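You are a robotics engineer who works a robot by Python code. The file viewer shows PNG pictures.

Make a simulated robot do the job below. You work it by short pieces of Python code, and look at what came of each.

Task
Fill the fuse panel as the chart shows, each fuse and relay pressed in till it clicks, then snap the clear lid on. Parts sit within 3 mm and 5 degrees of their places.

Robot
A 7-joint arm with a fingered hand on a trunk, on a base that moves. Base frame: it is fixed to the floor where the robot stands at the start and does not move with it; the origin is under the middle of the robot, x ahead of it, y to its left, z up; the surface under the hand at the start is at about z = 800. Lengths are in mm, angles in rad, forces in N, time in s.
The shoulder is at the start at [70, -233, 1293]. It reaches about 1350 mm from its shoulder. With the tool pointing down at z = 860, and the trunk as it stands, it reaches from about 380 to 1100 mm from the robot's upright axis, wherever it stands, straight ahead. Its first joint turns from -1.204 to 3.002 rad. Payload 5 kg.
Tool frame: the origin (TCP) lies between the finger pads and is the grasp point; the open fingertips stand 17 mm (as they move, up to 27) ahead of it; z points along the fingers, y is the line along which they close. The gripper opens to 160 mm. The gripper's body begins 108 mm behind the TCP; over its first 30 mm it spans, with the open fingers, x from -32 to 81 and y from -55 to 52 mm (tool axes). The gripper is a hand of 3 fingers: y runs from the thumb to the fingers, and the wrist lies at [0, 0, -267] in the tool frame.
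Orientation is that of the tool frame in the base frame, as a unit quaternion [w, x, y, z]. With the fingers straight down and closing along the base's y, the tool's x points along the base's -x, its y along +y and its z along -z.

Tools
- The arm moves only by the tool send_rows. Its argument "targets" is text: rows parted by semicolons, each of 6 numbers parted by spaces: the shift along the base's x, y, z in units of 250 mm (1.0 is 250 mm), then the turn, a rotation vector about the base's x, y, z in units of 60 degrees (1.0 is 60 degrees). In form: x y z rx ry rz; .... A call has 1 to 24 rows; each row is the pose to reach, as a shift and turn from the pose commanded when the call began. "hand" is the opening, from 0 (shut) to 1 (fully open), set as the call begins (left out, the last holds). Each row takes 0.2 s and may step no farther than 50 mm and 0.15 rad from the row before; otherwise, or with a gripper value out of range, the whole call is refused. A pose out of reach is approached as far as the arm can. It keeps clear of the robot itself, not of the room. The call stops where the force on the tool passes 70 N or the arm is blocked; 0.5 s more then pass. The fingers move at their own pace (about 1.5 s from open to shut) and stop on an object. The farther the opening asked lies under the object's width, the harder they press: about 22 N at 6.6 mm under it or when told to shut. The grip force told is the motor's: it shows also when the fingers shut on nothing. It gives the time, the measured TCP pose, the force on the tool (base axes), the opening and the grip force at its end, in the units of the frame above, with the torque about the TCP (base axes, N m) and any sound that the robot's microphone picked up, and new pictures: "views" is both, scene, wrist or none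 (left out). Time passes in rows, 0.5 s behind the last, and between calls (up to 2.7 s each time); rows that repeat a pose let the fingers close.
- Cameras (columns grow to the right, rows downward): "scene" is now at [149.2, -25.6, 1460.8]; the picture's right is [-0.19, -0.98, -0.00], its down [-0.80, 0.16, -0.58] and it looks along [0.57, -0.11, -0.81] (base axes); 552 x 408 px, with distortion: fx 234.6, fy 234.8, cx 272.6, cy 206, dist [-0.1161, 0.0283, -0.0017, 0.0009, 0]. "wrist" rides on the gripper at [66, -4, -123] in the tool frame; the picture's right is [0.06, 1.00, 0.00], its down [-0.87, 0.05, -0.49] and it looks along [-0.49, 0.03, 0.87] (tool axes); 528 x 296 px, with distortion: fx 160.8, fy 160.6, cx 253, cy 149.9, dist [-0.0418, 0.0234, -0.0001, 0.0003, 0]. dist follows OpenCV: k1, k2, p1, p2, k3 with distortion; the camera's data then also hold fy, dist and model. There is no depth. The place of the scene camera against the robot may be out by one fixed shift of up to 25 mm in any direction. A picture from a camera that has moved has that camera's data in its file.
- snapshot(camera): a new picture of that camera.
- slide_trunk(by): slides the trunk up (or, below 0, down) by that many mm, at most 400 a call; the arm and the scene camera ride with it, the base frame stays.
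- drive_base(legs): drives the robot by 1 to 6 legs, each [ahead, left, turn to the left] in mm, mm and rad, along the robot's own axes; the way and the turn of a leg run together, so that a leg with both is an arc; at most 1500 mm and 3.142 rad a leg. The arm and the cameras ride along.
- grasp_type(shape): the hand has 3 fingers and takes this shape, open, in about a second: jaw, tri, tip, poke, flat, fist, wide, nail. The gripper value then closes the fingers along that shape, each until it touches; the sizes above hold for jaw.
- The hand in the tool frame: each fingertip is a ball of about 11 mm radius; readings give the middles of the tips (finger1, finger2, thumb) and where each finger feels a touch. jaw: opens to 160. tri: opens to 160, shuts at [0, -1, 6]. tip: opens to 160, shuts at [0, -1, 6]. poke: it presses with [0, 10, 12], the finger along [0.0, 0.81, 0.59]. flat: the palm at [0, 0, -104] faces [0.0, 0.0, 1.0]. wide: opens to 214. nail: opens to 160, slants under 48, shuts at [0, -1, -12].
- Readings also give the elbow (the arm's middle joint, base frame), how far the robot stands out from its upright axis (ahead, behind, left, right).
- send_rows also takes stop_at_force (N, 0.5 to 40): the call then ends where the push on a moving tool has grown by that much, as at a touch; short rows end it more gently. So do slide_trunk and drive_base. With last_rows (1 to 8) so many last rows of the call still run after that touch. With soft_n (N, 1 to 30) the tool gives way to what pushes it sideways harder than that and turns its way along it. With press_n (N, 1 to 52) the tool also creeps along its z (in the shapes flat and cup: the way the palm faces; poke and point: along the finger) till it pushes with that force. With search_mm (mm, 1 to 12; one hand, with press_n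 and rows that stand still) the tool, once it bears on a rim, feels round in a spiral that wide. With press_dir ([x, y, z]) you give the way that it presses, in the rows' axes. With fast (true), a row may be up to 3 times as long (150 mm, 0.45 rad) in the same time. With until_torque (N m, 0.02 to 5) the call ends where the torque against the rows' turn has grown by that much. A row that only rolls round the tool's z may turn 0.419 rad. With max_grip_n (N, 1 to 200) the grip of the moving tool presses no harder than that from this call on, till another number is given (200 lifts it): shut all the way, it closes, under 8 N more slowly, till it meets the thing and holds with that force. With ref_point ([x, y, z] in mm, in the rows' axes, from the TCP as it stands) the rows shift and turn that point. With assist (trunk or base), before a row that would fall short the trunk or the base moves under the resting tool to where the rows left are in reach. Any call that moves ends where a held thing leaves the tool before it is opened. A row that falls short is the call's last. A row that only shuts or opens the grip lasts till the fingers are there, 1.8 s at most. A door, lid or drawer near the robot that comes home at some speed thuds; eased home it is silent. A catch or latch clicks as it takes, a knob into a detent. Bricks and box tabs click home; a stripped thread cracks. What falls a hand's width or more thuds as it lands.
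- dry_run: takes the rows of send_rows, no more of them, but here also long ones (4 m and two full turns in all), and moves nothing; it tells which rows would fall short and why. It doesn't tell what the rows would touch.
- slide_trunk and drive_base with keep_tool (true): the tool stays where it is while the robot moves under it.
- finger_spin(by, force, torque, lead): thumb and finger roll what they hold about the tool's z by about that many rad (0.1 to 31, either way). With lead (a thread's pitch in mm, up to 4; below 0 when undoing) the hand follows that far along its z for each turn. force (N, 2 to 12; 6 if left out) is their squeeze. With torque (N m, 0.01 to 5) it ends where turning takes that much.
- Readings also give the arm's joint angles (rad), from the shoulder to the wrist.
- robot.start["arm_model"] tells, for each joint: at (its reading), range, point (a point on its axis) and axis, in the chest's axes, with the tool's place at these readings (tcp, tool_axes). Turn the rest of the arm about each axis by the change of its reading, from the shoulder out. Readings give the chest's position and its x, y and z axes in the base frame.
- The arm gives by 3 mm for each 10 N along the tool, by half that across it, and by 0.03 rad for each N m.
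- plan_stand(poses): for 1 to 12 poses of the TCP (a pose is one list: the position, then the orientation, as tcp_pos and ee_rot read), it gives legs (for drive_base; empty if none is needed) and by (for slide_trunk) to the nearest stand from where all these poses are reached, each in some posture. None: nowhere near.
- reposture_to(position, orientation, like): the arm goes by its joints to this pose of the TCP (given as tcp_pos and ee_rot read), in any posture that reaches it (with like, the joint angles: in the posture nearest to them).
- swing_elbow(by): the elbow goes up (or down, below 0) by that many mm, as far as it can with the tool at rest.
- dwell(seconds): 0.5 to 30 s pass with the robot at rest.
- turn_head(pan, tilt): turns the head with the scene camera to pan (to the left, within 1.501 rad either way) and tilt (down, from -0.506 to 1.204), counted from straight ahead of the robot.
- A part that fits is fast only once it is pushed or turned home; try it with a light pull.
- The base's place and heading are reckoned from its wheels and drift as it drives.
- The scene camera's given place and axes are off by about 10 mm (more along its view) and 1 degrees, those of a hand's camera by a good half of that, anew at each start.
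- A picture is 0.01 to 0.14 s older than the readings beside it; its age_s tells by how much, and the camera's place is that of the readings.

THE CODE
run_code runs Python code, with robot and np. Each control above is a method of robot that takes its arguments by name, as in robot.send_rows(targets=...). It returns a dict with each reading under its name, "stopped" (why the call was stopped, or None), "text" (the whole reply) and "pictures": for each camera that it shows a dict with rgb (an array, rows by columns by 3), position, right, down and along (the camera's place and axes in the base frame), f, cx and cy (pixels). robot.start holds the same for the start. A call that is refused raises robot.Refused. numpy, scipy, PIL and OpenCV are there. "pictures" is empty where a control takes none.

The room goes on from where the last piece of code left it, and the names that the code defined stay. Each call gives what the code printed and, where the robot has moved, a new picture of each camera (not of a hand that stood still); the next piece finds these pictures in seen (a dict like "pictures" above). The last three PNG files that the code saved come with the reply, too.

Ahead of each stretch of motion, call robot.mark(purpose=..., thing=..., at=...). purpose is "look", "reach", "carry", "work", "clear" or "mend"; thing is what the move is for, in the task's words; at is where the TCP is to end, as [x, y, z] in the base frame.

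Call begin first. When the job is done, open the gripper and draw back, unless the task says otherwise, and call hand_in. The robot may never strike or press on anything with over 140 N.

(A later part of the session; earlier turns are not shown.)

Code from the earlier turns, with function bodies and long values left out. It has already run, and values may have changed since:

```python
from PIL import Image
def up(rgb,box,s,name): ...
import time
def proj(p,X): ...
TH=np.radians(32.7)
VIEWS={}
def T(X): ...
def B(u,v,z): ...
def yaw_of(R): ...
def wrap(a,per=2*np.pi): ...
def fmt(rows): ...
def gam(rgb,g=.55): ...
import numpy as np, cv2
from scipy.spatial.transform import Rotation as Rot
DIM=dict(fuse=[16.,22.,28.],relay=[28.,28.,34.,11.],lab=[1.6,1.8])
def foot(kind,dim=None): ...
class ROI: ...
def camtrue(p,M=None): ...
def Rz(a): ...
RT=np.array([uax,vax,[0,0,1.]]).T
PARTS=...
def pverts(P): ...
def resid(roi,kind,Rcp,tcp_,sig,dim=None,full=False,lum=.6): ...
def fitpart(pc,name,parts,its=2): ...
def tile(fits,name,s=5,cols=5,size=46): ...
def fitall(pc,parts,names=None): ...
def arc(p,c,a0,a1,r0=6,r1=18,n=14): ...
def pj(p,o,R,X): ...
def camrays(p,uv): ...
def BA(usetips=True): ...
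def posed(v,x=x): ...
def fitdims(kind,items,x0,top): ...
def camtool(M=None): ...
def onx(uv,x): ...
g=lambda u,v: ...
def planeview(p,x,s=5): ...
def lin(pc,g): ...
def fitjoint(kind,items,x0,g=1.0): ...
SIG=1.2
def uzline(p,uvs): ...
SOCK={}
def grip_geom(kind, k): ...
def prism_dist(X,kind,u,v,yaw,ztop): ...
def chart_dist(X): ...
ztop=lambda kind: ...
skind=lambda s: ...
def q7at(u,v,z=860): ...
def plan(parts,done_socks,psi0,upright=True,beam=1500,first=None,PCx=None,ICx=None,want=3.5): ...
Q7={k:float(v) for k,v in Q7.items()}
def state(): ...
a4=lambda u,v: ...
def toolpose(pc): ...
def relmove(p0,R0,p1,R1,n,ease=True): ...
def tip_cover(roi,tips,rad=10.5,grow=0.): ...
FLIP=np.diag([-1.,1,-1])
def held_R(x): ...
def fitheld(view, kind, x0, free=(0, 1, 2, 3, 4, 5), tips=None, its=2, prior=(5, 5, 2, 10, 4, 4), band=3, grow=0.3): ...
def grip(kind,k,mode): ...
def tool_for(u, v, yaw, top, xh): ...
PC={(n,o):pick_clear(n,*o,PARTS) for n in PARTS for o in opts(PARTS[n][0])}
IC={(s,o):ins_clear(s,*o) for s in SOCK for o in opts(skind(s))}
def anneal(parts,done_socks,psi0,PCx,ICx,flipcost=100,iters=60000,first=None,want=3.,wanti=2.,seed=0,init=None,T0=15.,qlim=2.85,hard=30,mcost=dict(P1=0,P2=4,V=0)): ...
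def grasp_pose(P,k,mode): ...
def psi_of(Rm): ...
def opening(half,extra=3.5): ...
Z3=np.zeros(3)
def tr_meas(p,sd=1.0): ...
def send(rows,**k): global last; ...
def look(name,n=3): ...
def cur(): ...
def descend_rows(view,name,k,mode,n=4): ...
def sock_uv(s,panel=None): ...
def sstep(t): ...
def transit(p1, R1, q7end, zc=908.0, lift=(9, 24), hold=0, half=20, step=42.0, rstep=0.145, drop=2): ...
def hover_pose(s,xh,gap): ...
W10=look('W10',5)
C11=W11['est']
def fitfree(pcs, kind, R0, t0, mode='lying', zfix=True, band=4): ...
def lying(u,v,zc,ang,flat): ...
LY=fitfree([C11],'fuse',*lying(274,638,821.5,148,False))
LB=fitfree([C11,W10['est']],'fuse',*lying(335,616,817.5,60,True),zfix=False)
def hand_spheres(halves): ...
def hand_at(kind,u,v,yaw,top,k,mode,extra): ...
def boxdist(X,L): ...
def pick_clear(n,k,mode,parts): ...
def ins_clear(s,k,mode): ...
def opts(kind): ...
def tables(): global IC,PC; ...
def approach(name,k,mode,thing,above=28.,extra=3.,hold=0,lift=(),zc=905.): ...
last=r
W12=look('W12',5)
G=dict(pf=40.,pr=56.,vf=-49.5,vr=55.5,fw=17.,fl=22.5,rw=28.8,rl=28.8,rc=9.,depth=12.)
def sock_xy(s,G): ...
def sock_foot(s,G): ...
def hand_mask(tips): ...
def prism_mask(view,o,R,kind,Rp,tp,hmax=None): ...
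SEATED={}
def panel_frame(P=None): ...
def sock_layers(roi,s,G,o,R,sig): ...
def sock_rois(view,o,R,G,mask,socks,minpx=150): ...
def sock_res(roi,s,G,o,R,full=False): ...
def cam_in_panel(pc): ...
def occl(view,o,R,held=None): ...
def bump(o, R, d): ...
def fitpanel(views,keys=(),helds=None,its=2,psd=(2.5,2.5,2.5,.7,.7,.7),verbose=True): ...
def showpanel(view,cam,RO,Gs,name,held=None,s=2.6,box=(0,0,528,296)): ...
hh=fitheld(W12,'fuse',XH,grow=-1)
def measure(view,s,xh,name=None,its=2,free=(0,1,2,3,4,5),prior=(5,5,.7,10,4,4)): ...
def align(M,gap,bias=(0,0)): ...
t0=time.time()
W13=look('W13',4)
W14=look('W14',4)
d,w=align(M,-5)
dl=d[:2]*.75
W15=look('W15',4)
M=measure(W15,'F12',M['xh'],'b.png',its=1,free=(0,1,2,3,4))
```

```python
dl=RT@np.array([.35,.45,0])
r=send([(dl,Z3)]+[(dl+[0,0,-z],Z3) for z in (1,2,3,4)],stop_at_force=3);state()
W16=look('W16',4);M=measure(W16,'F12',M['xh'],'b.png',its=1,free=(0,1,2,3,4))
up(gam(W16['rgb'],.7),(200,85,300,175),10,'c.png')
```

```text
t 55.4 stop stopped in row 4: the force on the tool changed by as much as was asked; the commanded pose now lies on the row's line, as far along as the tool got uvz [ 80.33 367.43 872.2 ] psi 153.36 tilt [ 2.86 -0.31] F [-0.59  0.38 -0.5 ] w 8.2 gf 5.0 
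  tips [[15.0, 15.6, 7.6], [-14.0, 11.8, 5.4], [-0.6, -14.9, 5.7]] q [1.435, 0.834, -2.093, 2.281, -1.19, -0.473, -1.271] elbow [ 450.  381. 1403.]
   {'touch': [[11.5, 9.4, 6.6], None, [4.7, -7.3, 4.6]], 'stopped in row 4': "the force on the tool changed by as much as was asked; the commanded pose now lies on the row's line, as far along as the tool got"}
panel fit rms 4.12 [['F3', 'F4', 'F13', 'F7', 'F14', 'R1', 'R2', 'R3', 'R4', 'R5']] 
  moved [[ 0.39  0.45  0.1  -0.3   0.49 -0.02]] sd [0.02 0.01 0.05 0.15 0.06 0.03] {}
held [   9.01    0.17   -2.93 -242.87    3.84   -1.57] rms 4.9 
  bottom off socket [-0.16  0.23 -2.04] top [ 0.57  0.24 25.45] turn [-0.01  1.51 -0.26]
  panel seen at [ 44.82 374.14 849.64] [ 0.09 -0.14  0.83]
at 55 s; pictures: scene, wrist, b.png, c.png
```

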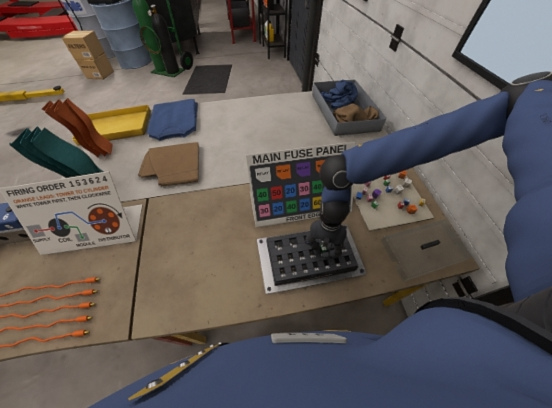

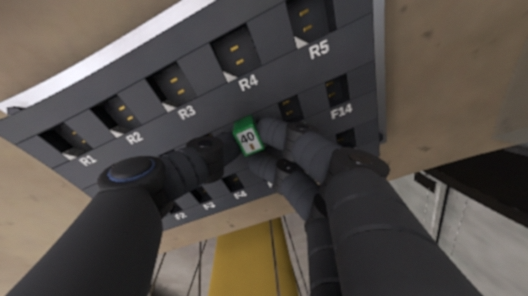

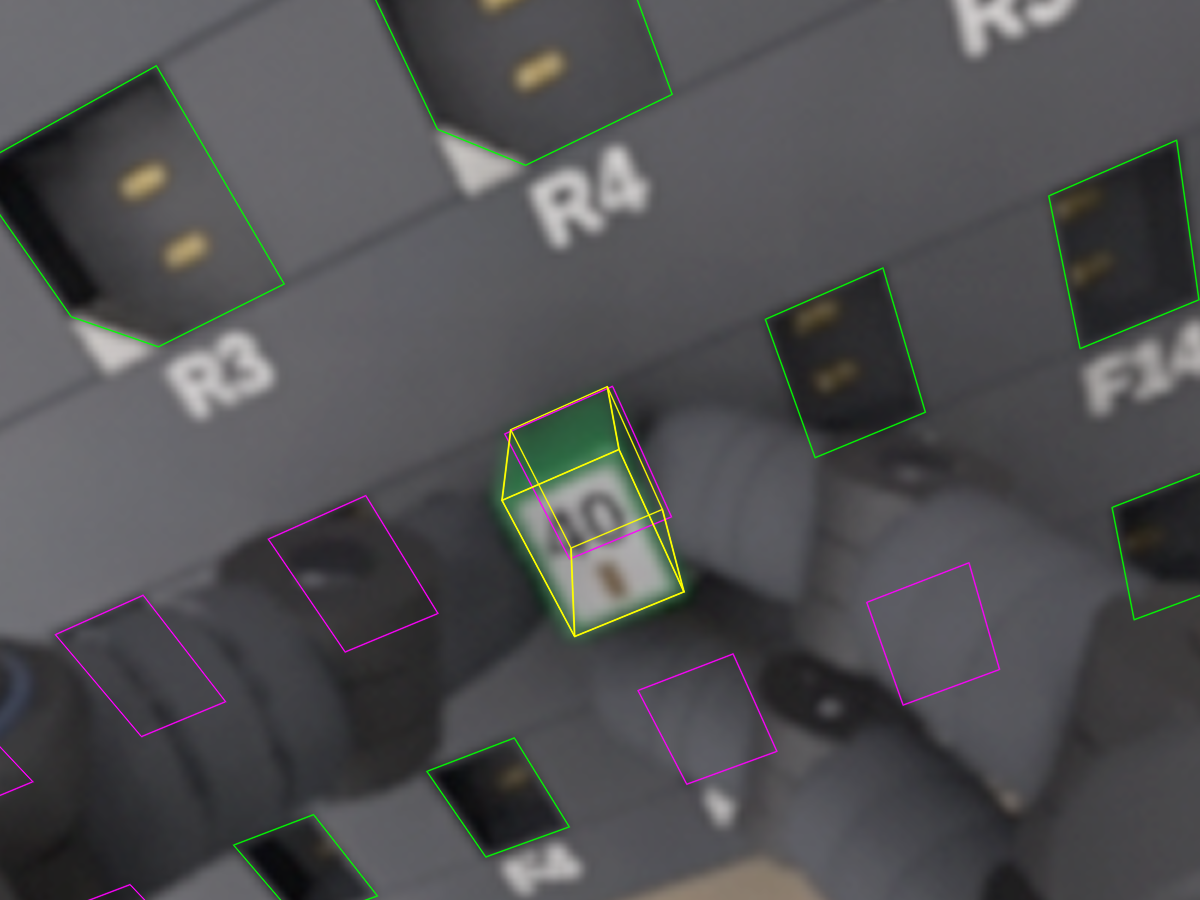

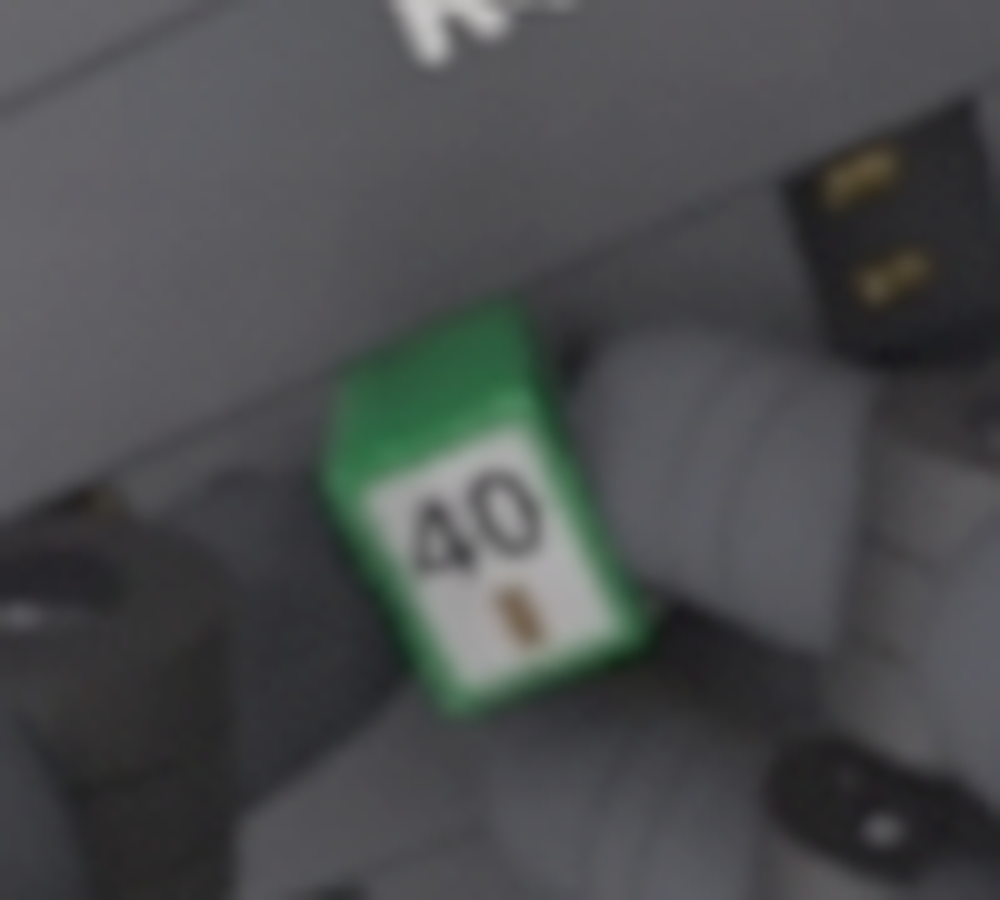

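```python
p0,R0=cur()
robot.mark(purpose='work',thing='green 40 fuse',at=B(*sock_uv('F12'),882).tolist())
r=send([(Z3,Z3),(Z3,Z3),(np.array([0,0,9.]),Z3),(np.array([0,0,19.]),Z3),(np.array([0,0,25.]),Z3)],hand=17/160);state()
W17=look('W17',4)
def seated_fit(view,s,top0,name=None,free=(0,1,2,3,4,5),xy=None):
    # pose of a part that stands in its socket, in the panel's frame (the rim hides its foot)
    kd=skind(s);was=SEATED.get(s);SEATED[s]=top0
    cams,_,RO=fitpanel([view['est']],its=1,verbose=False);o,R=cams[0]
    if was is None: del SEATED[s]
    else: SEATED[s]=was
    ot,Rt=camtool();Rtool=R@Rt.T;ptool=o-Rtool@ot
    c=np.r_[sock_xy(s,G),top0];Rh=Rtool.T;yaw=np.degrees(np.arctan2(*(FLIP@Rh)[1::-1,0]));tl=np.degrees(Rot.from_matrix(Rh@(FLIP@Rz(np.radians(yaw))).T).as_rotvec())
    x0=np.r_[Rh@(c-ptool),yaw,tl[:2]];H=DIM[kd][2];DIM[kd][2]=top0
    try: hh=fitheld(view,kd,x0,free=free,prior=(3,3,4,6,3,3),grow=-.5)
    finally: DIM[kd][2]=H
    top=ptool+Rtool@hh['x'][:3];Rp=Rtool@held_R(hh['x'])
    print(s,'top at',top-[*c[:2],0],'sd',hh['sd'][:3],'turn',np.degrees(Rot.from_matrix(Rp).as_rotvec()),'rms',round(hh['rms'],1),'tool',ptool-[*c[:2],0])
    if name: tile(dict(a=hh),name,8,1)
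    pw,Rw=toolpose(view['est']);Rpan=Rw@Rtool.T
    return dict(top=top,Rtool=Rtool,ptool=ptool,Rpan=Rpan,s=s,Rp=Rp)
N=seated_fit(W17,'F12',24.,'b.png')
up(gam(W17['rgb'],.7),(190,70,310,175),9,'c.png')
```

```text
t 57.5 stop None uvz [ 81.19 367.29 897.07] psi 153.35 tilt [ 2.87 -0.05] F [ 0.31 -0.08  0.1 ] w 15.7 gf 0.2 
  tips [[15.2, 19.6, 7.0], [-15.4, 19.3, 6.8], [0.4, -20.4, 4.9]] q [1.468, 0.845, -2.077, 2.316, -1.225, -0.443, -1.239] elbow [ 453.  376. 1418.]
F12 top at [ 0.51  0.37 25.55] sd [0.52 0.06 1.32] turn [ 0.92 -0.95 -0.02] rms 4.6 tool [-2.68 -8.19 46.81]
at 58 s; pictures: scene, wrist, b.png, c.png
```

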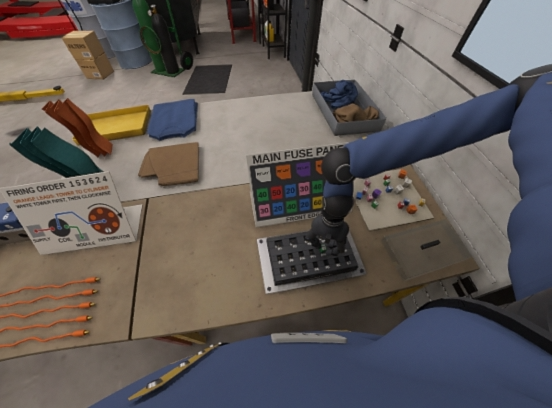

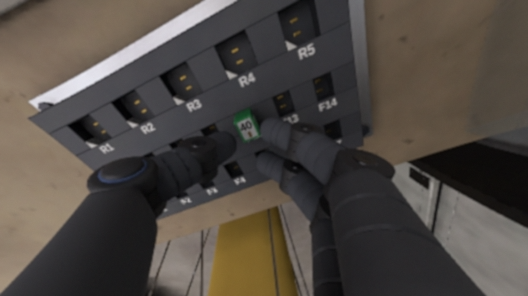

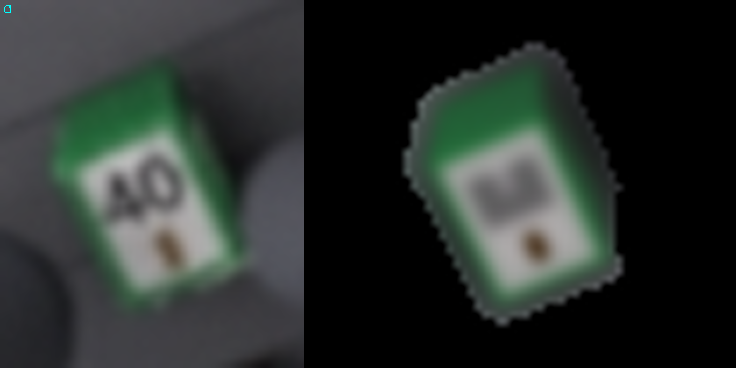

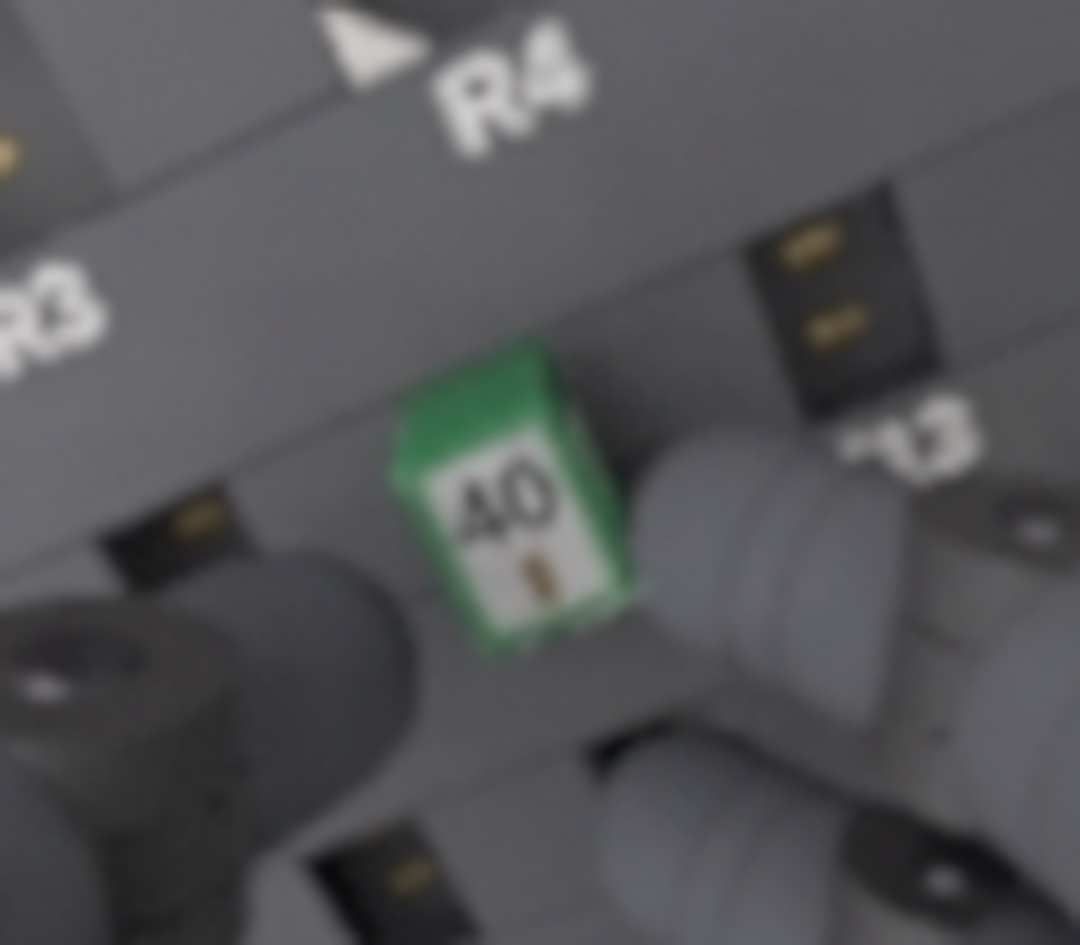

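```python
THUMB=np.array([0,-11.3,5.3])
def press_rows(N,depth,step=2.5,shift_rows=4):
    tip=N['ptool']+N['Rtool']@THUMB;c=sock_xy(N['s'],G);d=np.r_[c-tip[:2],0];gap=tip[2]-10.3-N['top'][2];print('thumb shift',d,'gap',round(gap,1))
    rows=[(N['Rpan']@d*sstep((i+1)/shift_rows),Z3) for i in range(shift_rows)];n=int(np.ceil((gap+depth)/step))
    return rows+[(rows[-1][0]+[0,0,-(gap+depth)*(i+1)/n],Z3) for i in range(n)]
r=send(press_rows(N,19),hand=0,stop_at_force=20);state();print(r['text'])
W18=look('W18',3)
up(gam(W18['rgb'],.7),(190,80,310,185),9,'c.png')
```

```text
thumb shift [12.46  3.03  0.  ] gap 5.2
t 60.9 stop stopped in row 14: the force on the tool changed by as much as was asked; the commanded pose now lies on the row's line, as far along as the tool got uvz [ 91.92 372.71 883.9 ] psi 153.48 tilt [ 2.4  -0.18] F [-0.72  1.65  4.6 ] w 0.0 gf 4.9 
  tips [[15.5, 5.9, 4.6], [-14.7, 6.3, 5.0], [-0.3, -7.7, 2.8]] q [1.445, 0.876, -2.072, 2.29, -1.199, -0.454, -1.304] elbow [ 467.  367. 1411.]
   {'touch': [None, None, [-2.8, -4.6, 11.9]], 'heard': 'snap', 'stopped in row 14': "the force on the tool changed by as much as was asked; the commanded pose now lies on the row's line, as far along as the tool got"}
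t: 60.9
tcp_pos: [363.3, 124.0, 883.9]
ee_rot: [0.019, 0.998, 0.054, 0.009]
force: [1.0, 1.5, 4.6]
ft_torque: [0.02, -0.01, -0.04]
gripper_width: 0.0
finger_force: 4.9
shape: tip
fingertips: [[15.5, 5.9, 4.6], [-14.7, 6.3, 5.0], [-0.3, -7.7, 2.8]]
touch: [-, -, [-2.8, -4.6, 11.9]]
joint angles: [1.445, 0.876, -2.072, 2.29, -1.199, -0.454, -1.304]
elbow: [560.8, -195.0, 1410.8]
joints allow a turn about the tool's z of: [4.363, -1.571]
trunk travel left (down, up): [-869.0, 71.0]
robot x, y, heading: [-169.7, 93.8, 0.584]
stands out: [577.0, 280.0, 280.0, 743.0]
chest position: [-162.4, 89.5, 1478.1]
chest axes: [[0.834, 0.5518, -0.0036], [-0.5518, 0.834, 0.0045], [0.0055, -0.0018, 1.0]]
head pan, tilt: [-0.195, 0.946]
heard: snap
stopped in row 14: the force on the tool changed by as much as was asked; the commanded pose now lies on the row's line, as far along as the tool got
at 61 s; pictures: scene, wrist, c.png
```

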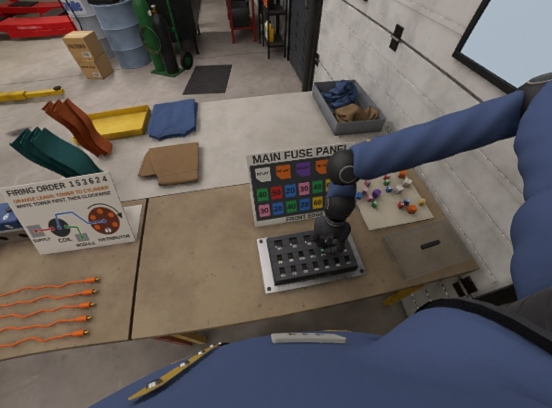

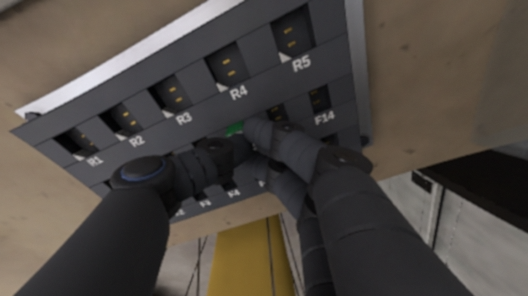

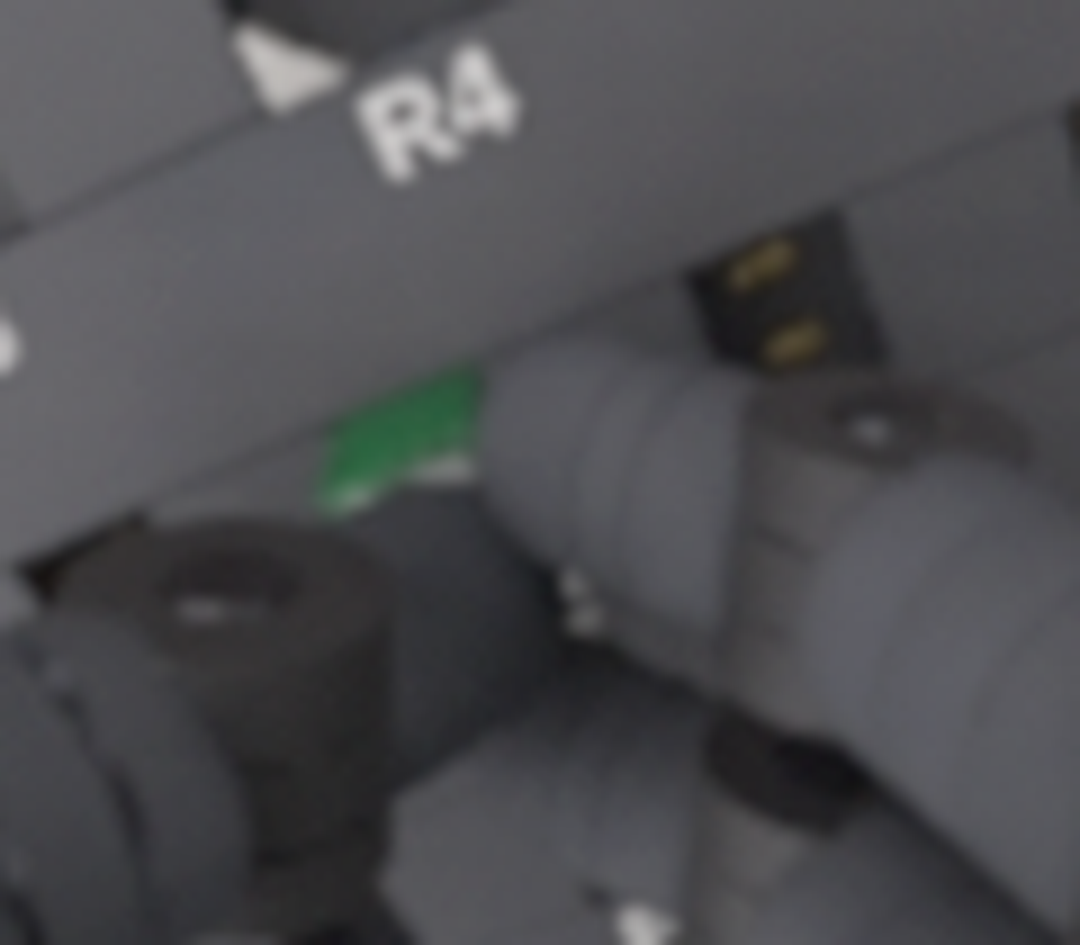

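```python
H0=DIM['fuse'][2]
for Ht in (26.5,27.5,28.5,29.5,30.5):
    DIM['fuse'][2]=Ht
    L_=fitfree([W10['est']],'fuse',LB['R'],LB['c']+LB['R'][:,2]*Ht/2,zfix=False);L2=fitfree([C11],'fuse',LB['R'],LB['c']+LB['R'][:,2]*Ht/2,zfix=False)
    print(Ht,round(L_['rms'],3),T(L_['c']),round(L2['rms'],3),T(L2['c']))
DIM['fuse'][2]=H0
SEATED['F12']=21.;del PARTS['g1']
cams,_,RO=fitpanel([W18['est']],its=1);o,R=cams[0];ot,Rt=camtool();Rtool=R@Rt.T;ptool=o-Rtool@ot
print('tool',ptool-[40,0,0],'touch',ptool+Rtool@[-2.8,-4.6,11.9]-[40,0,0],'thumb',ptool+Rtool@last['fingertips'][2]-[40,0,0])
```

```text
26.5 3.226 [338.49 606.57 825.63] 2.872 [343.53 613.36 828.31]
27.5 3.137 [338.02 608.42 823.35] 3.007 [342.28 614.1  825.78]
28.5 3.127 [337.26 612.06 819.05] 3.215 [340.33 615.08 821.99]
29.5 3.209 [336.38 616.33 814.03] 3.376 [338.23 616.21 817.85]
30.5 3.355 [335.88 618.73 811.16] 3.719 [336.71 617.11 814.65]
panel fit rms 3.82 [['F4', 'F13', 'F14', 'R1', 'R2', 'R3', 'R4', 'R5']] 
  moved [[ 0.76  0.14 -0.16 -0.71  0.46  0.12]] sd [0.02 0.01 0.09 0.23 0.07 0.03] {}
tool [ 7.89 -2.76 34.07] touch [ 2.95 -3.21 21.99] thumb [ 1.02  0.49 31.  ]
at 61 s; pictures: none, as the robot has not moved
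```

```python
ZTOPT=-.5;RE=10.2
TOPS=dict(fuse=21.,relay=25.5);REST=dict(fuse=25.5,relay=30.)
def grip(kind,k,mode):
    wd=DIM[kind][1] if k%2==0 else DIM[kind][0]
    D=wd+2*RE;s=np.arcsin(15/D);sg=1 if mode=='P1' else -1
    return np.array([sg*7.5+.1,0.,ZTOPT,-90.*k+sg*(np.degrees(s)+1.),0,0]),np.sqrt(D*D-225)/2
def hand_spheres(halves):
    S=[]
    for (x,s),half in zip(((15,1),(-15,1),(0,-1)),halves):
        a=np.radians(np.interp(half,[10,20,40,92],[44,40,30,0]))
        tip=np.array([x,s*half-.2,6. if s>0 else 5.]);dip=tip+[0,s*24.5*np.sin(a),-24.5*np.cos(a)];pip=np.array([x,s*np.interp(half,[10,20,40,92],[56,61,69,76]),-51.]);base=np.array([x,s*38.,-112.])
        for a,b,r0,r1,n in ((tip,dip,10.4,10.4,7),(dip,pip,11.5,15,7),(pip,base,15,16,5)):
            for t in np.linspace(0,1,n): S.append([*(a+(b-a)*t),r0+(r1-r0)*t])
    S+=[[0,22,-140,36],[0,-22,-140,36],[62,0,-122,22],[0,0,-200,45],[0,0,-267,52],[0,0,-330,60]]
    return np.array(S)
def hand_at(kind,u,v,yaw,top,k,mode,extra):
    xh,half=grip(kind,k,mode);c,Rt=tool_for(u,v,yaw,top,xh);S=hand_spheres([half+extra]*3)
    S=np.r_[S,hand_spheres([half,half-4.3,half] if mode=='P1' else [half-4.3,half,half])]
    return c+S[:,:3]@Rt.T,S[:,3]
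def ins_clear(s,k,mode):
    kd=skind(s);X,r=hand_at(kd,*SOCK[s],0,REST[kd],k,mode,1.5)
    return {m:float((prism_dist(X,skind(m),*SOCK[m],0,TOPS[skind(m)])-r).min()) for m in SOCK if m!=s}
tables()
for s in ('F4','F11','R3'): print(s,[(str(o[0])+o[1],{m:round(d,1) for m,d in IC[s,o].items() if d<3}) for o in opts(skind(s)) if o[1]!='P2'])
def replan(psi0,n=6,iters=150000,init=None,**k):
    res=[]
    for sd in range(n):
        res.append(anneal(PARTS,list(SEATED),psi0,PC,IC,seed=sd,iters=iters,hard=5,T0=5,mcost=dict(P1=0,P2=.7),init=init,**k))
    print([round(r[0],1) for r in res]);P=min(res)[1]
    for q in P: print(q)
    return P
PLAN=replan(2.67,8)
```

```text
F4 [('0P1', {'F11': 1.6, 'F5': -6.8}), ('1P1', {'F3': -1.0, 'F11': -1.0, 'F5': -0.9}), ('2P1', {'F3': -6.8, 'F11': 1.9}), ('3P1', {'F3': -0.9, 'F5': -1.0})]
F11 [('0P1', {'F4': 1.9, 'F12': -6.8, 'R3': 2.1}), ('1P1', {'F10': -1.0, 'F12': -0.9}), ('2P1', {'F10': -6.8, 'F4': 1.6, 'R3': 2.2}), ('3P1', {'F10': -0.9, 'F4': -1.0, 'F12': -1.0})]
R3 [('0P1', {'R4': 2.6}), ('1P1', {'R2': 2.4, 'R4': 2.7}), ('2P1', {'R2': 2.6}), ('3P1', {'R2': 2.7, 'R4': 2.4})]
[38.1, 37.3, 38.7, 37.3, 38.0, 38.5, 37.3, 38.0]
('p3', 0, 'F11', 0, 'P2', 126, -68, 9, 9)
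('V', 2, 'R3', 2, 'P1', -81, 71, 9, 9)
('W1', 3, 'R1', 3, 'P1', 81, 161, 9, 9)
('p2', 3, 'F6', 3, 'P2', 157, 206, 9, 9)
('O1', 3, 'R2', 3, 'P1', 158, 161, 9, 9)
('r1', 2, 'F7', 2, 'P2', 99, 112, 9, 9)
('y2', 0, 'F5', 0, 'P2', 77, -68, 9, 1.5)
('b2', 2, 'F4', 2, 'P1', -94, 68, 9, 1.9)
('b4', 2, 'F10', 2, 'P1', 126, 68, 9, 9)
('W2', 1, 'R5', 1, 'P1', 25, -19, 9, 9)
('g3', 2, 'F3', 2, 'P1', -13, 68, 9, 1.9)
('O2', 1, 'R4', 1, 'P1', 130, -19, 9, 9)
('b3', 2, 'F2', 2, 'P1', -27, 68, 9, 9)
('r2', 0, 'F9', 0, 'P2', 39, -68, 9, 2.0)
('p1', 1, 'F1', 1, 'P1', -37, -26, 8.0, -0.9)
('g2', 2, 'F8', 2, 'P1', -82, 68, 9, 1.6)
at 61 s; pictures: none, as the robot has not moved
```

```python
NAMES=dict(y='yellow 60 fuse',g='green 40 fuse',p='pink 30 fuse',b='blue 20 fuse',r='red 50 fuse',W='white relay',O='orange relay',V='purple relay')
def short():
    p,R=cur();print('t',last['t'],'stop',(last['stopped'] or '')[:50],'uvz',T(p),'psi',round(np.degrees(wrap(yaw_of(R)-TH)),1),'F',(RT.T@np.array(last['force'])).round(1),'w',last['gripper_width'],'gf',last['finger_force'],'q7',last['joint angles'][6],'elbow u',round(T(last['elbow'])[0]),'heard',last.get('heard'),'touch',last.get('touch'))
def sendlong(rows,**k):
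    # a turn too long for 24 plain rows goes as fewer, longer rows
    assert len(rows)<=24,len(rows)
    return send(rows,**k)
def go(p1,R1,q7end,half=20,hand=None,**k):
    rows,P=transit(p1,R1,q7end,half=half,**k);kw={} if hand is None else dict(hand=hand)
    if len(rows)>24:
        for rs in (.17,.2,.23,.26,.3,.35):
            rows,P=transit(p1,R1,q7end,half=half,rstep=rs,step=46,**k)
            if len(rows)<=24: break
        kw['fast']=True
    dr=robot.dry_run(targets=fmt(rows))['text'].split('\n')[0]
    if not dr.startswith('every row'): raise RuntimeError(dr)
    r=send(rows,**kw);short()
    if r['stopped']: raise RuntimeError(r['stopped'])
    return r
def mosaic(items,name,s=6):
    Image.fromarray(np.hstack([cv2.resize(gam(q['rgb'],.7)[95:190,205:295],None,fx=s,fy=s,interpolation=cv2.INTER_CUBIC) for q in items])).save(name)
def reach(name,k,mode,lift=(10,22),extra=2.7):
    gp,Rg,half=grasp_pose(PARTS[name],k,mode)
    robot.mark(purpose='reach',thing=NAMES[name[0]],at=gp.tolist())
    go(gp+[0,0,27],Rg,Q7[name],half=half+extra,hand=opening(half,extra),lift=lift,zc=908)
    return look('pre')
def lower(v,name,k,mode):
    rows,F=descend_rows(v,name,k,mode)
    if F['rms']>7 or np.linalg.norm(rows[-1][0][:2])>7: tile({'a':F},'b.png',8,1);raise RuntimeError('fit doubtful')
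    r=send(rows,stop_at_force=4);short()
    if r['stopped']: raise RuntimeError(r['stopped'])
    return look('low')
def pinch(v,name,k,mode,force=5):
    kd=PARTS[name][0];x0=grip(kd,k,mode)[0];h=fitheld(v,kd,x0,free=(0,1,2,3),prior=(5,5,.8,10,4,4),grow=-.5);e=h['x']-x0
    print('before the pinch off by',e[:4],'rms',round(h['rms'],1))
    if np.linalg.norm(e[:2])>2.5 or abs(e[3])>6: raise RuntimeError('off')
    d=cur()[1].apply([e[0]*.7,e[1]*.7,0]);d[2]=0
    if np.linalg.norm(d)<.35: d=Z3
    r=send([(d,Z3)]*3,hand=0,max_grip_n=force);short()
    if r['finger_force']<force*.7: r=send([(Z3,Z3)]*2);short()
    v2=look('shut');x1=x0.copy();x1[2]=h['x'][2];h2=fitheld(v2,kd,x1,grow=-1,prior=(5,5,.7,10,4,4));print('held',h2['x'],'rms',round(h2['rms'],1),'tips',last['fingertips'])
    return v2,h2
name,k,s,ki,mode=PLAN[0][:5]
va=reach(name,k,mode);vb=lower(va,name,k,mode);vc,h=pinch(vb,name,k,mode);mosaic([va,vb,vc],'a.png',5);tile(dict(a=h),'b.png',7,1)
```

```text
transit rows 18 turn -27 chart clearance 39 bulge 0.75
t 65.0 stop  uvz [408.33 676.05 862.42] psi 126.3 F [ 0.5 -0.8  0.5] w 23.1 gf 0.0 q7 -1.773 elbow u 509 heard None touch None
p3 seen at [ 399.7   677.62 -166.82] rms 4.6 move [ -3.06   6.93 -25.64] turn [ 0.24  0.   -1.01]
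Traceback (most recent call last):
  File "code61", line 45, in <module>
    va=reach(name,k,mode);vb=lower(va,name,k,mode);vc,h=pinch(vb,name,k,mode);mosaic([va,vb,vc],'a.png',5);tile(dict(a=h),'b.png',7,1)
                             ~~~~~^^^^^^^^^^^^^^^^
  File "code61", line 30, in lower
    if F['rms']>7 or np.linalg.norm(rows[-1][0][:2])>7: tile({'a':F},'b.png',8,1);raise RuntimeError('fit doubtful')
                                                                                  ^^^^^^^^^^^^^^^^^^^^^^^^^^^^^^^^^^
RuntimeError: fit doubtful
at 65 s; pictures: scene, wrist, b.png
```

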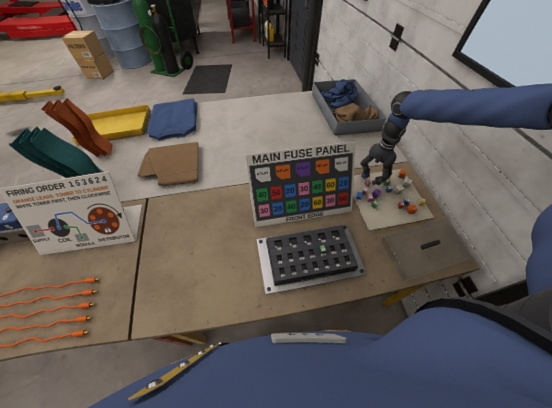

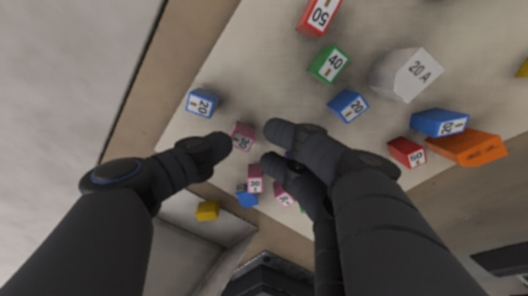

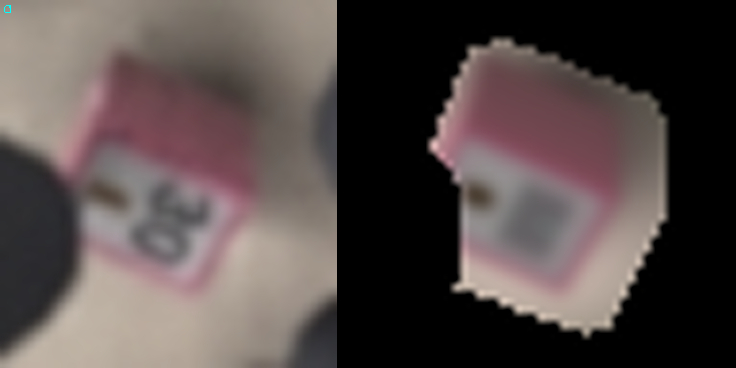

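```python
def remap(v,skip=(),verbose=False):
    pc=v['est'];m=cv2.dilate(hand_mask(v['tips']).astype(np.uint8),np.ones((5,5),np.uint8))>0;new={}
    for n in PARTS:
        if n in skip: continue
        X=pverts(PARTS[n])
        if ((X-pc['position'])@pc['along']).min()<40: continue
        uv=proj(pc,X)
        if uv.min()<6 or uv[:,0].max()>520 or uv[:,1].max()>288 or m[uv[:,1].astype(int),uv[:,0].astype(int)].any() or np.abs(uv.mean(0)[0]-253)>170: continue
        F=fitpart(pc,n,PARTS)
        if F and F['rms']<6.5 and F['n']>350: new[n]=F['P']
    if not new: return
    D=np.array([np.array(new[n][1:])-PARTS[n][1:] for n in new]);sh=np.median(D[:,:2],0)
    print('map shift',sh,{n:(d-[*sh,0]).round(1).tolist() for n,d in zip(new,D)})
    for n in PARTS:
        if n in skip: continue
        PARTS[n]=[PARTS[n][0],*(np.array(PARTS[n][1:3])+sh),PARTS[n][3]]
        if n in new and np.abs(np.array(new[n][1:])-PARTS[n][1:]).max()<5: PARTS[n]=[PARTS[n][0],*((np.array(new[n][1:])+PARTS[n][1:])/2)]
    for L in (LB,LY): L['c']=L['c']+0*B(*sh,0)
def descend_rows(view,name,k,mode):
    pc=view['est'];F=fitpart(pc,name,PARTS);P=F['P']
    gp,Rg,half=grasp_pose(P,k,mode);p0,R0=toolpose(pc);w=Rot.from_matrix(Rg@R0.T).as_rotvec();d=gp-p0
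    print(name,'seen at',np.array(P[1:]),'rms',round(F['rms'],1),'move',RT.T@d,'turn',np.degrees(w))
    prof=[(.6,.08),(1,.25),(1,.58),(1,.86),(1,1)] if np.linalg.norm(d[:2])>2.2 else [(.8,.25),(1,.58),(1,.86),(1,1)]
    return [(np.r_[d[:2]*a,d[2]*b],w*a) for a,b in prof],F
def lower(v,name,k,mode,lim=6):
    rows,F=descend_rows(v,name,k,mode)
    if F['rms']>7 or np.linalg.norm(rows[-1][0][:2])>lim: tile({'a':F},'b.png',8,1);raise RuntimeError('fit doubtful')
    PARTS[name]=F['P']
    r=send(rows,stop_at_force=4);short()
    if r['stopped']: raise RuntimeError(r['stopped'])
    return look('low')
va=VIEWS['pre'];remap(va)
vb=lower(va,name,k,mode,9);vc,h=pinch(vb,name,k,mode);mosaic([va,vb,vc],'a.png',5);tile(dict(a=h),'b.png',7,1)
```

```text
map shift [-0.87  3.37] {'b3': [0.0, 0.0, 1.2], 'g3': [-0.4, 0.3, 0.6], 'W1': [0.9, -0.6, -0.8]}
p3 seen at [ 399.75  677.65 -166.56] rms 4.6 move [ -3.03   6.99 -25.64] turn [ 0.24  0.01 -0.75]
t 66.7 stop  uvz [405.93 682.19 836.57] psi 125.6 F [ 0.1 -0.4  1.5] w 23.1 gf 0.1 q7 -1.773 elbow u 502 heard None touch None
before the pinch off by [-0.41 -0.22 -1.24 -0.84] rms 4.3
t 68.0 stop  uvz [406.38 681.94 836.45] psi 125.6 F [ 0.7 -0.1  1.1] w 12.6 gf 5.3 q7 -1.773 elbow u 501 heard None touch [None, [-11.4, 9.0, 7.1], [-4.7, -11.9, 4.6]]
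held [ -7.54  -2.36  -1.94 -26.98   3.62   1.78] rms 4.6 tips [[15.2, 7.8, 6.0], [-15.7, 17.7, 6.7], [-0.1, -20.8, 5.0]]
at 68 s; pictures: scene, wrist, a.png, b.png
```

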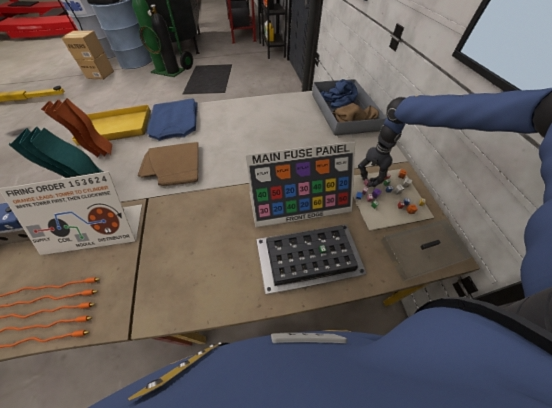

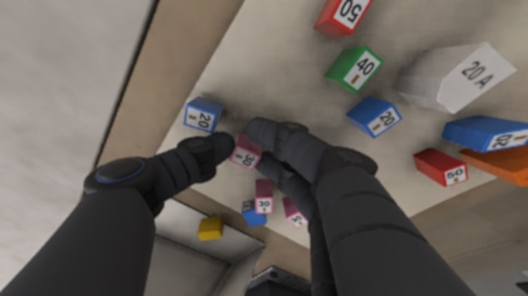

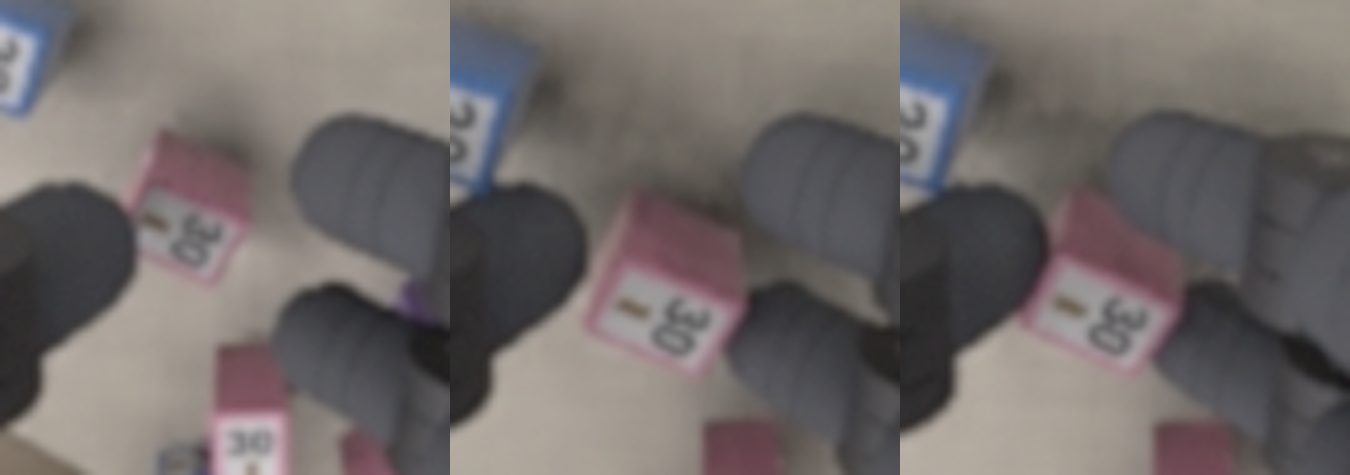

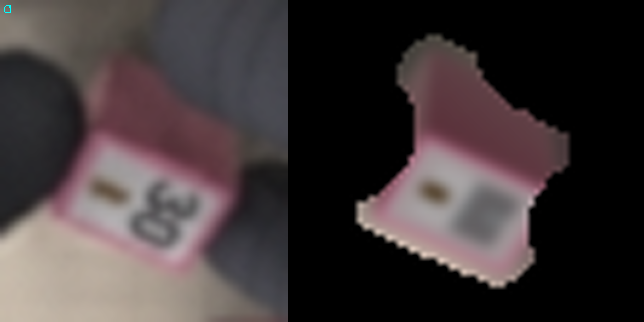

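```python
def carry(name,s,xh,gap=7.,lift=(10,25)):
    p1,R1=hover_pose(s,xh,gap)
    robot.mark(purpose='carry',thing=NAMES[name[0]],at=(p1-[0,0,gap+2]).tolist())
    go(p1,R1,Q7[s],zc=912 if skind(s)=='fuse' else 916,lift=lift)
    PARTS.pop(name,None)
    return look('hover',4)
vh=carry(name,s,h['x'])
M=measure(vh,s,h['x'],'a.png');print(last['fingertips']);tile(dict(a=M['hh']),'b.png',7,1)
N=seated_fit(vh,'F12',21.,'c.png')
```

```text
transit rows 29 turn -188 chart clearance 45 bulge 0.5
transit rows 26 turn -188 chart clearance 45 bulge 0.5
transit rows 23 turn -188 chart clearance 45 bulge 0.5
Traceback (most recent call last):
  File "code63", line 8, in <module>
    vh=carry(name,s,h['x'])
  File "code63", line 5, in carry
    go(p1,R1,Q7[s],zc=912 if skind(s)=='fuse' else 916,lift=lift)
    ~~^^^^^^^^^^^^^^^^^^^^^^^^^^^^^^^^^^^^^^^^^^^^^^^^^^^^^^^^^^^
  File "code61", line 17, in go
    if not dr.startswith('every row'): raise RuntimeError(dr)
                                       ^^^^^^^^^^^^^^^^^^^^^^
RuntimeError: would fall short: row 20, 21, 22, 23 (row 20: joint 3, 7 at its end (1 is at the shoulder); short by 2.0 mm and 0.681 rad; another posture of the arm reaches the last pose; with assist the robot looks for a place from which the rows are in reach)
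at 68 s; pictures: scene, wrist
```

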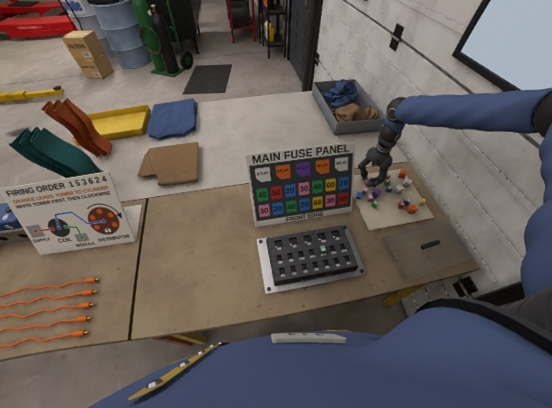

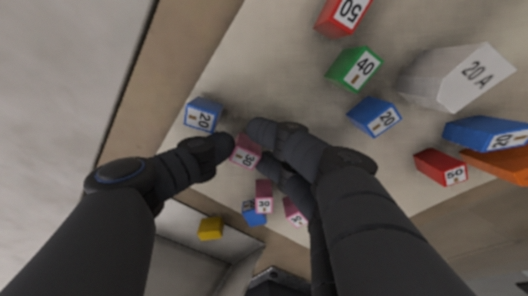

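```python
def fmt(rows):
    out=[];prev=np.zeros(3)
    for d,w in rows:
        a=np.linalg.norm(w)
        if a>1:
            w2=w*(1-2*np.pi/a)
            if np.linalg.norm(w2-prev)<np.linalg.norm(w-prev): w=w2
        prev=w;out.append(" ".join("%.5f"%x for x in np.r_[d/250,w/(np.pi/3)]))
    return ";".join(out)
vh=carry(name,s,h['x'])
M=measure(vh,s,h['x'],'a.png');print(last['fingertips']);tile(dict(a=M['hh']),'b.png',7,1)
N=seated_fit(vh,'F12',21.,'c.png')
```

```text
transit rows 29 turn -188 chart clearance 45 bulge 0.5
transit rows 26 turn -188 chart clearance 45 bulge 0.5
transit rows 23 turn -188 chart clearance 45 bulge 0.5
t 73.1 stop  uvz [ 37.21 373.   880.84] psi -62.2 F [-0.1 -0.2 -1.1] w 13.1 gf 4.7 q7 2.539 elbow u 444 heard None touch [None, [-12.1, 10.1, 6.2], [-4.3, -11.4, 5.3]]
panel fit rms 3.38 [['F8', 'F2', 'F9', 'F3', 'F10', 'F4', 'F13', 'F14', 'R1', 'R2', 'R4', 'R5']] 
  moved [[-0.4   1.68  0.3  -0.26 -0.38  0.01]] sd [0.01 0.03 0.04 0.15 0.08 0.04] {}
held [ -5.29  -1.58  -5.9  -27.16   3.51   0.07] rms 4.6 
  bottom off socket [-1.6   1.31  9.72] top [-2.41  1.27 37.21] turn [ 0.1  -1.68 -0.21]
  panel seen at [ 45.63 372.93 849.5 ] [0.07 0.11 0.82]
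[[15.0, 6.8, 5.5], [-15.7, 17.7, 6.7], [-0.6, -20.0, 3.5]]
F12 top at [ 6.01  2.3  10.41] sd [1.26 0.29 1.52] turn [ 6.14 -5.81  4.81] rms 6.3 tool [-47.81   0.62  31.25]
at 73 s; pictures: scene, wrist, a.png, b.png, c.png
```

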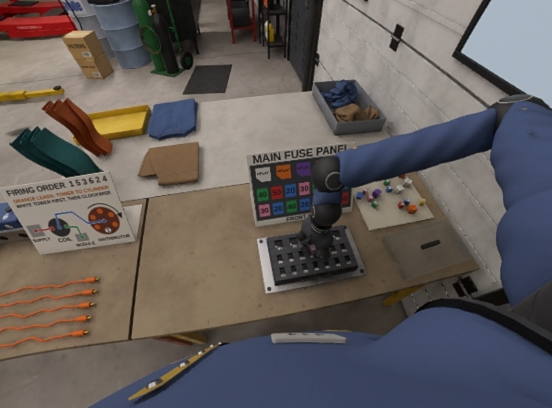

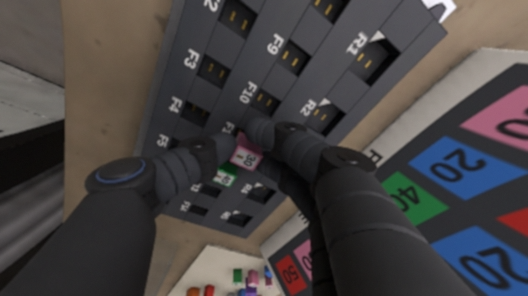

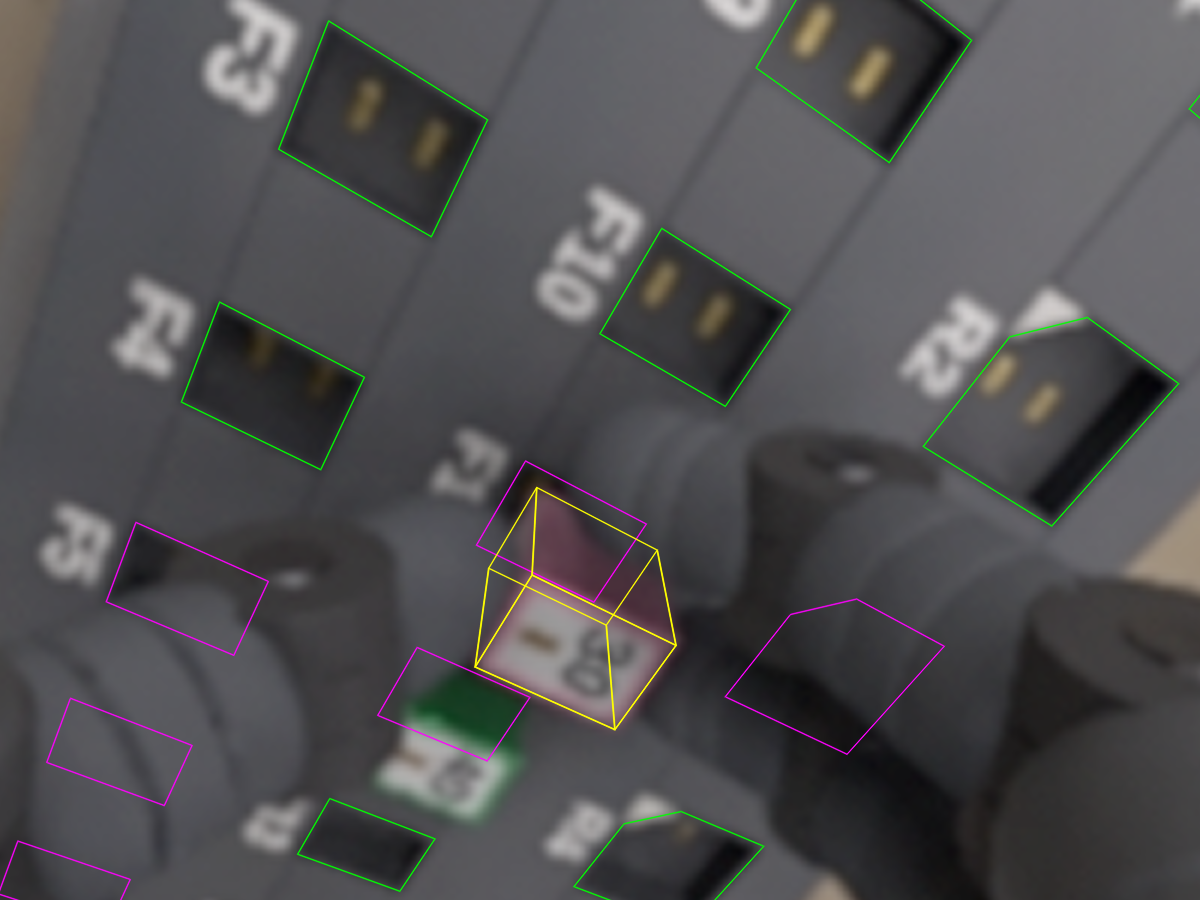

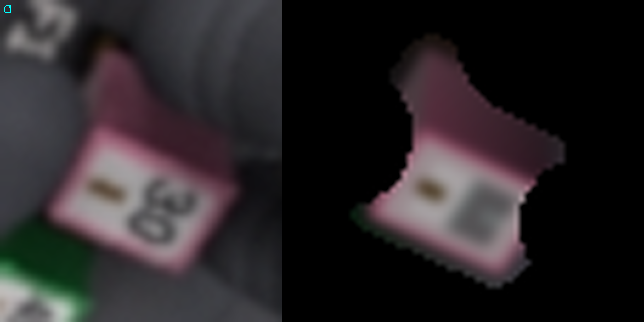

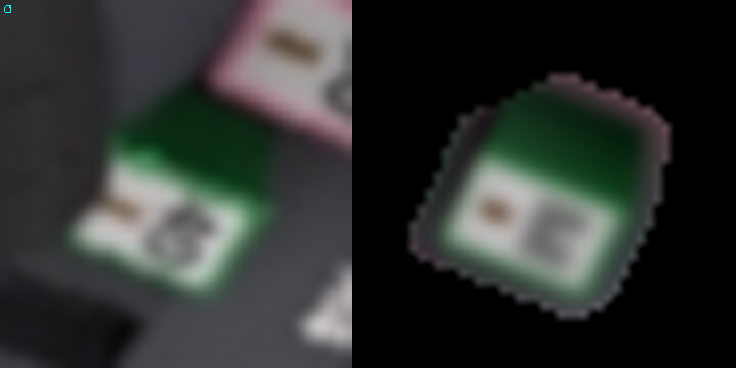

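```python
for z in (-2.,):
  for vv in (vc,vh):
    x0=h['x'].copy();x0[2]=z
    for gr in (-1,0.3):
        q=fitheld(vv,'fuse',x0,free=(0,1,3,4,5),grow=gr);print(q['x'],q['sd'],round(q['rms'],2))
def top_height(view,s,cam,z0=20.):
    # height of a seated part's top, taking it as upright and centred
    kd=skind(s);o,R=cam;c=sock_xy(s,G);F,H=foot(kd);V=np.r_[np.c_[F+c,np.full(len(F),z0)],np.c_[F+c,np.zeros(len(F))]]
    uv=pj(view,o,R,V);roi=ROI(view,(*(uv.min(0)-8),*(uv.max(0)+9)));x0,y0,x1,y1=roi.box
    Y,X=np.mgrid[-1:1:roi.h*1j,-1:1:roi.w*1j];roi.poly=[np.ones_like(X),X,Y];roi.sh=[]
    m=np.zeros((roi.h,roi.w),np.uint8);cv2.fillConvexPoly(m,cv2.convexHull(np.round(uv-[x0,y0]).astype(np.int32)),1)
    roi.wt=(cv2.dilate(m,np.ones((7,7),np.uint8))>0)*~view['block'][y0:y1,x0:x1]*1.
    if roi.wt.sum()<.5*m.sum(): return None
    zs=np.arange(z0-8,z0+8.1,1.);E=[]
    for z in zs:
        dim={**DIM,kd:[*DIM[kd][:2],z,*DIM[kd][3:]]};E.append(np.mean(np.abs(resid(roi,kd,R.T,R.T@(np.r_[c,z]-o),SIG,dim))))
    i=int(np.clip(np.argmin(E),1,len(E)-2));a,b,c_=E[i-1:i+2];return float(zs[i]+.5*(a-c_)/(a-2*b+c_))
ot,Rt=camtool();cam=(M['ptool']+M['Rtool']@ot,M['Rtool']@Rt)
vh['block']=hand_mask(vh['tips'])|prism_mask(vh,ot,Rt,'fuse',held_R(q['x']),q['x'][:3])
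print('F12 top',top_height(vh,'F12',cam))
o_=N0=None
```

```text
[ -7.51  -2.36  -2.   -27.     3.57   1.79] [0.08 0.08 0.   0.87 0.95 1.09] 4.59
[ -7.48  -2.42  -2.   -25.79   1.8    1.09] [0.09 0.11 0.   1.09 1.33 1.31] 3.92
[ -7.74  -1.69  -2.   -26.84   3.73   0.53] [0.07 0.08 0.   0.65 0.74 1.04] 4.62
[ -7.74  -1.75  -2.   -26.96   3.44   1.3 ] [0.08 0.1  0.   0.75 0.82 1.03] 4.35
F12 top 17.497921659569364
at 73 s; pictures: none, as the robot has not moved
```

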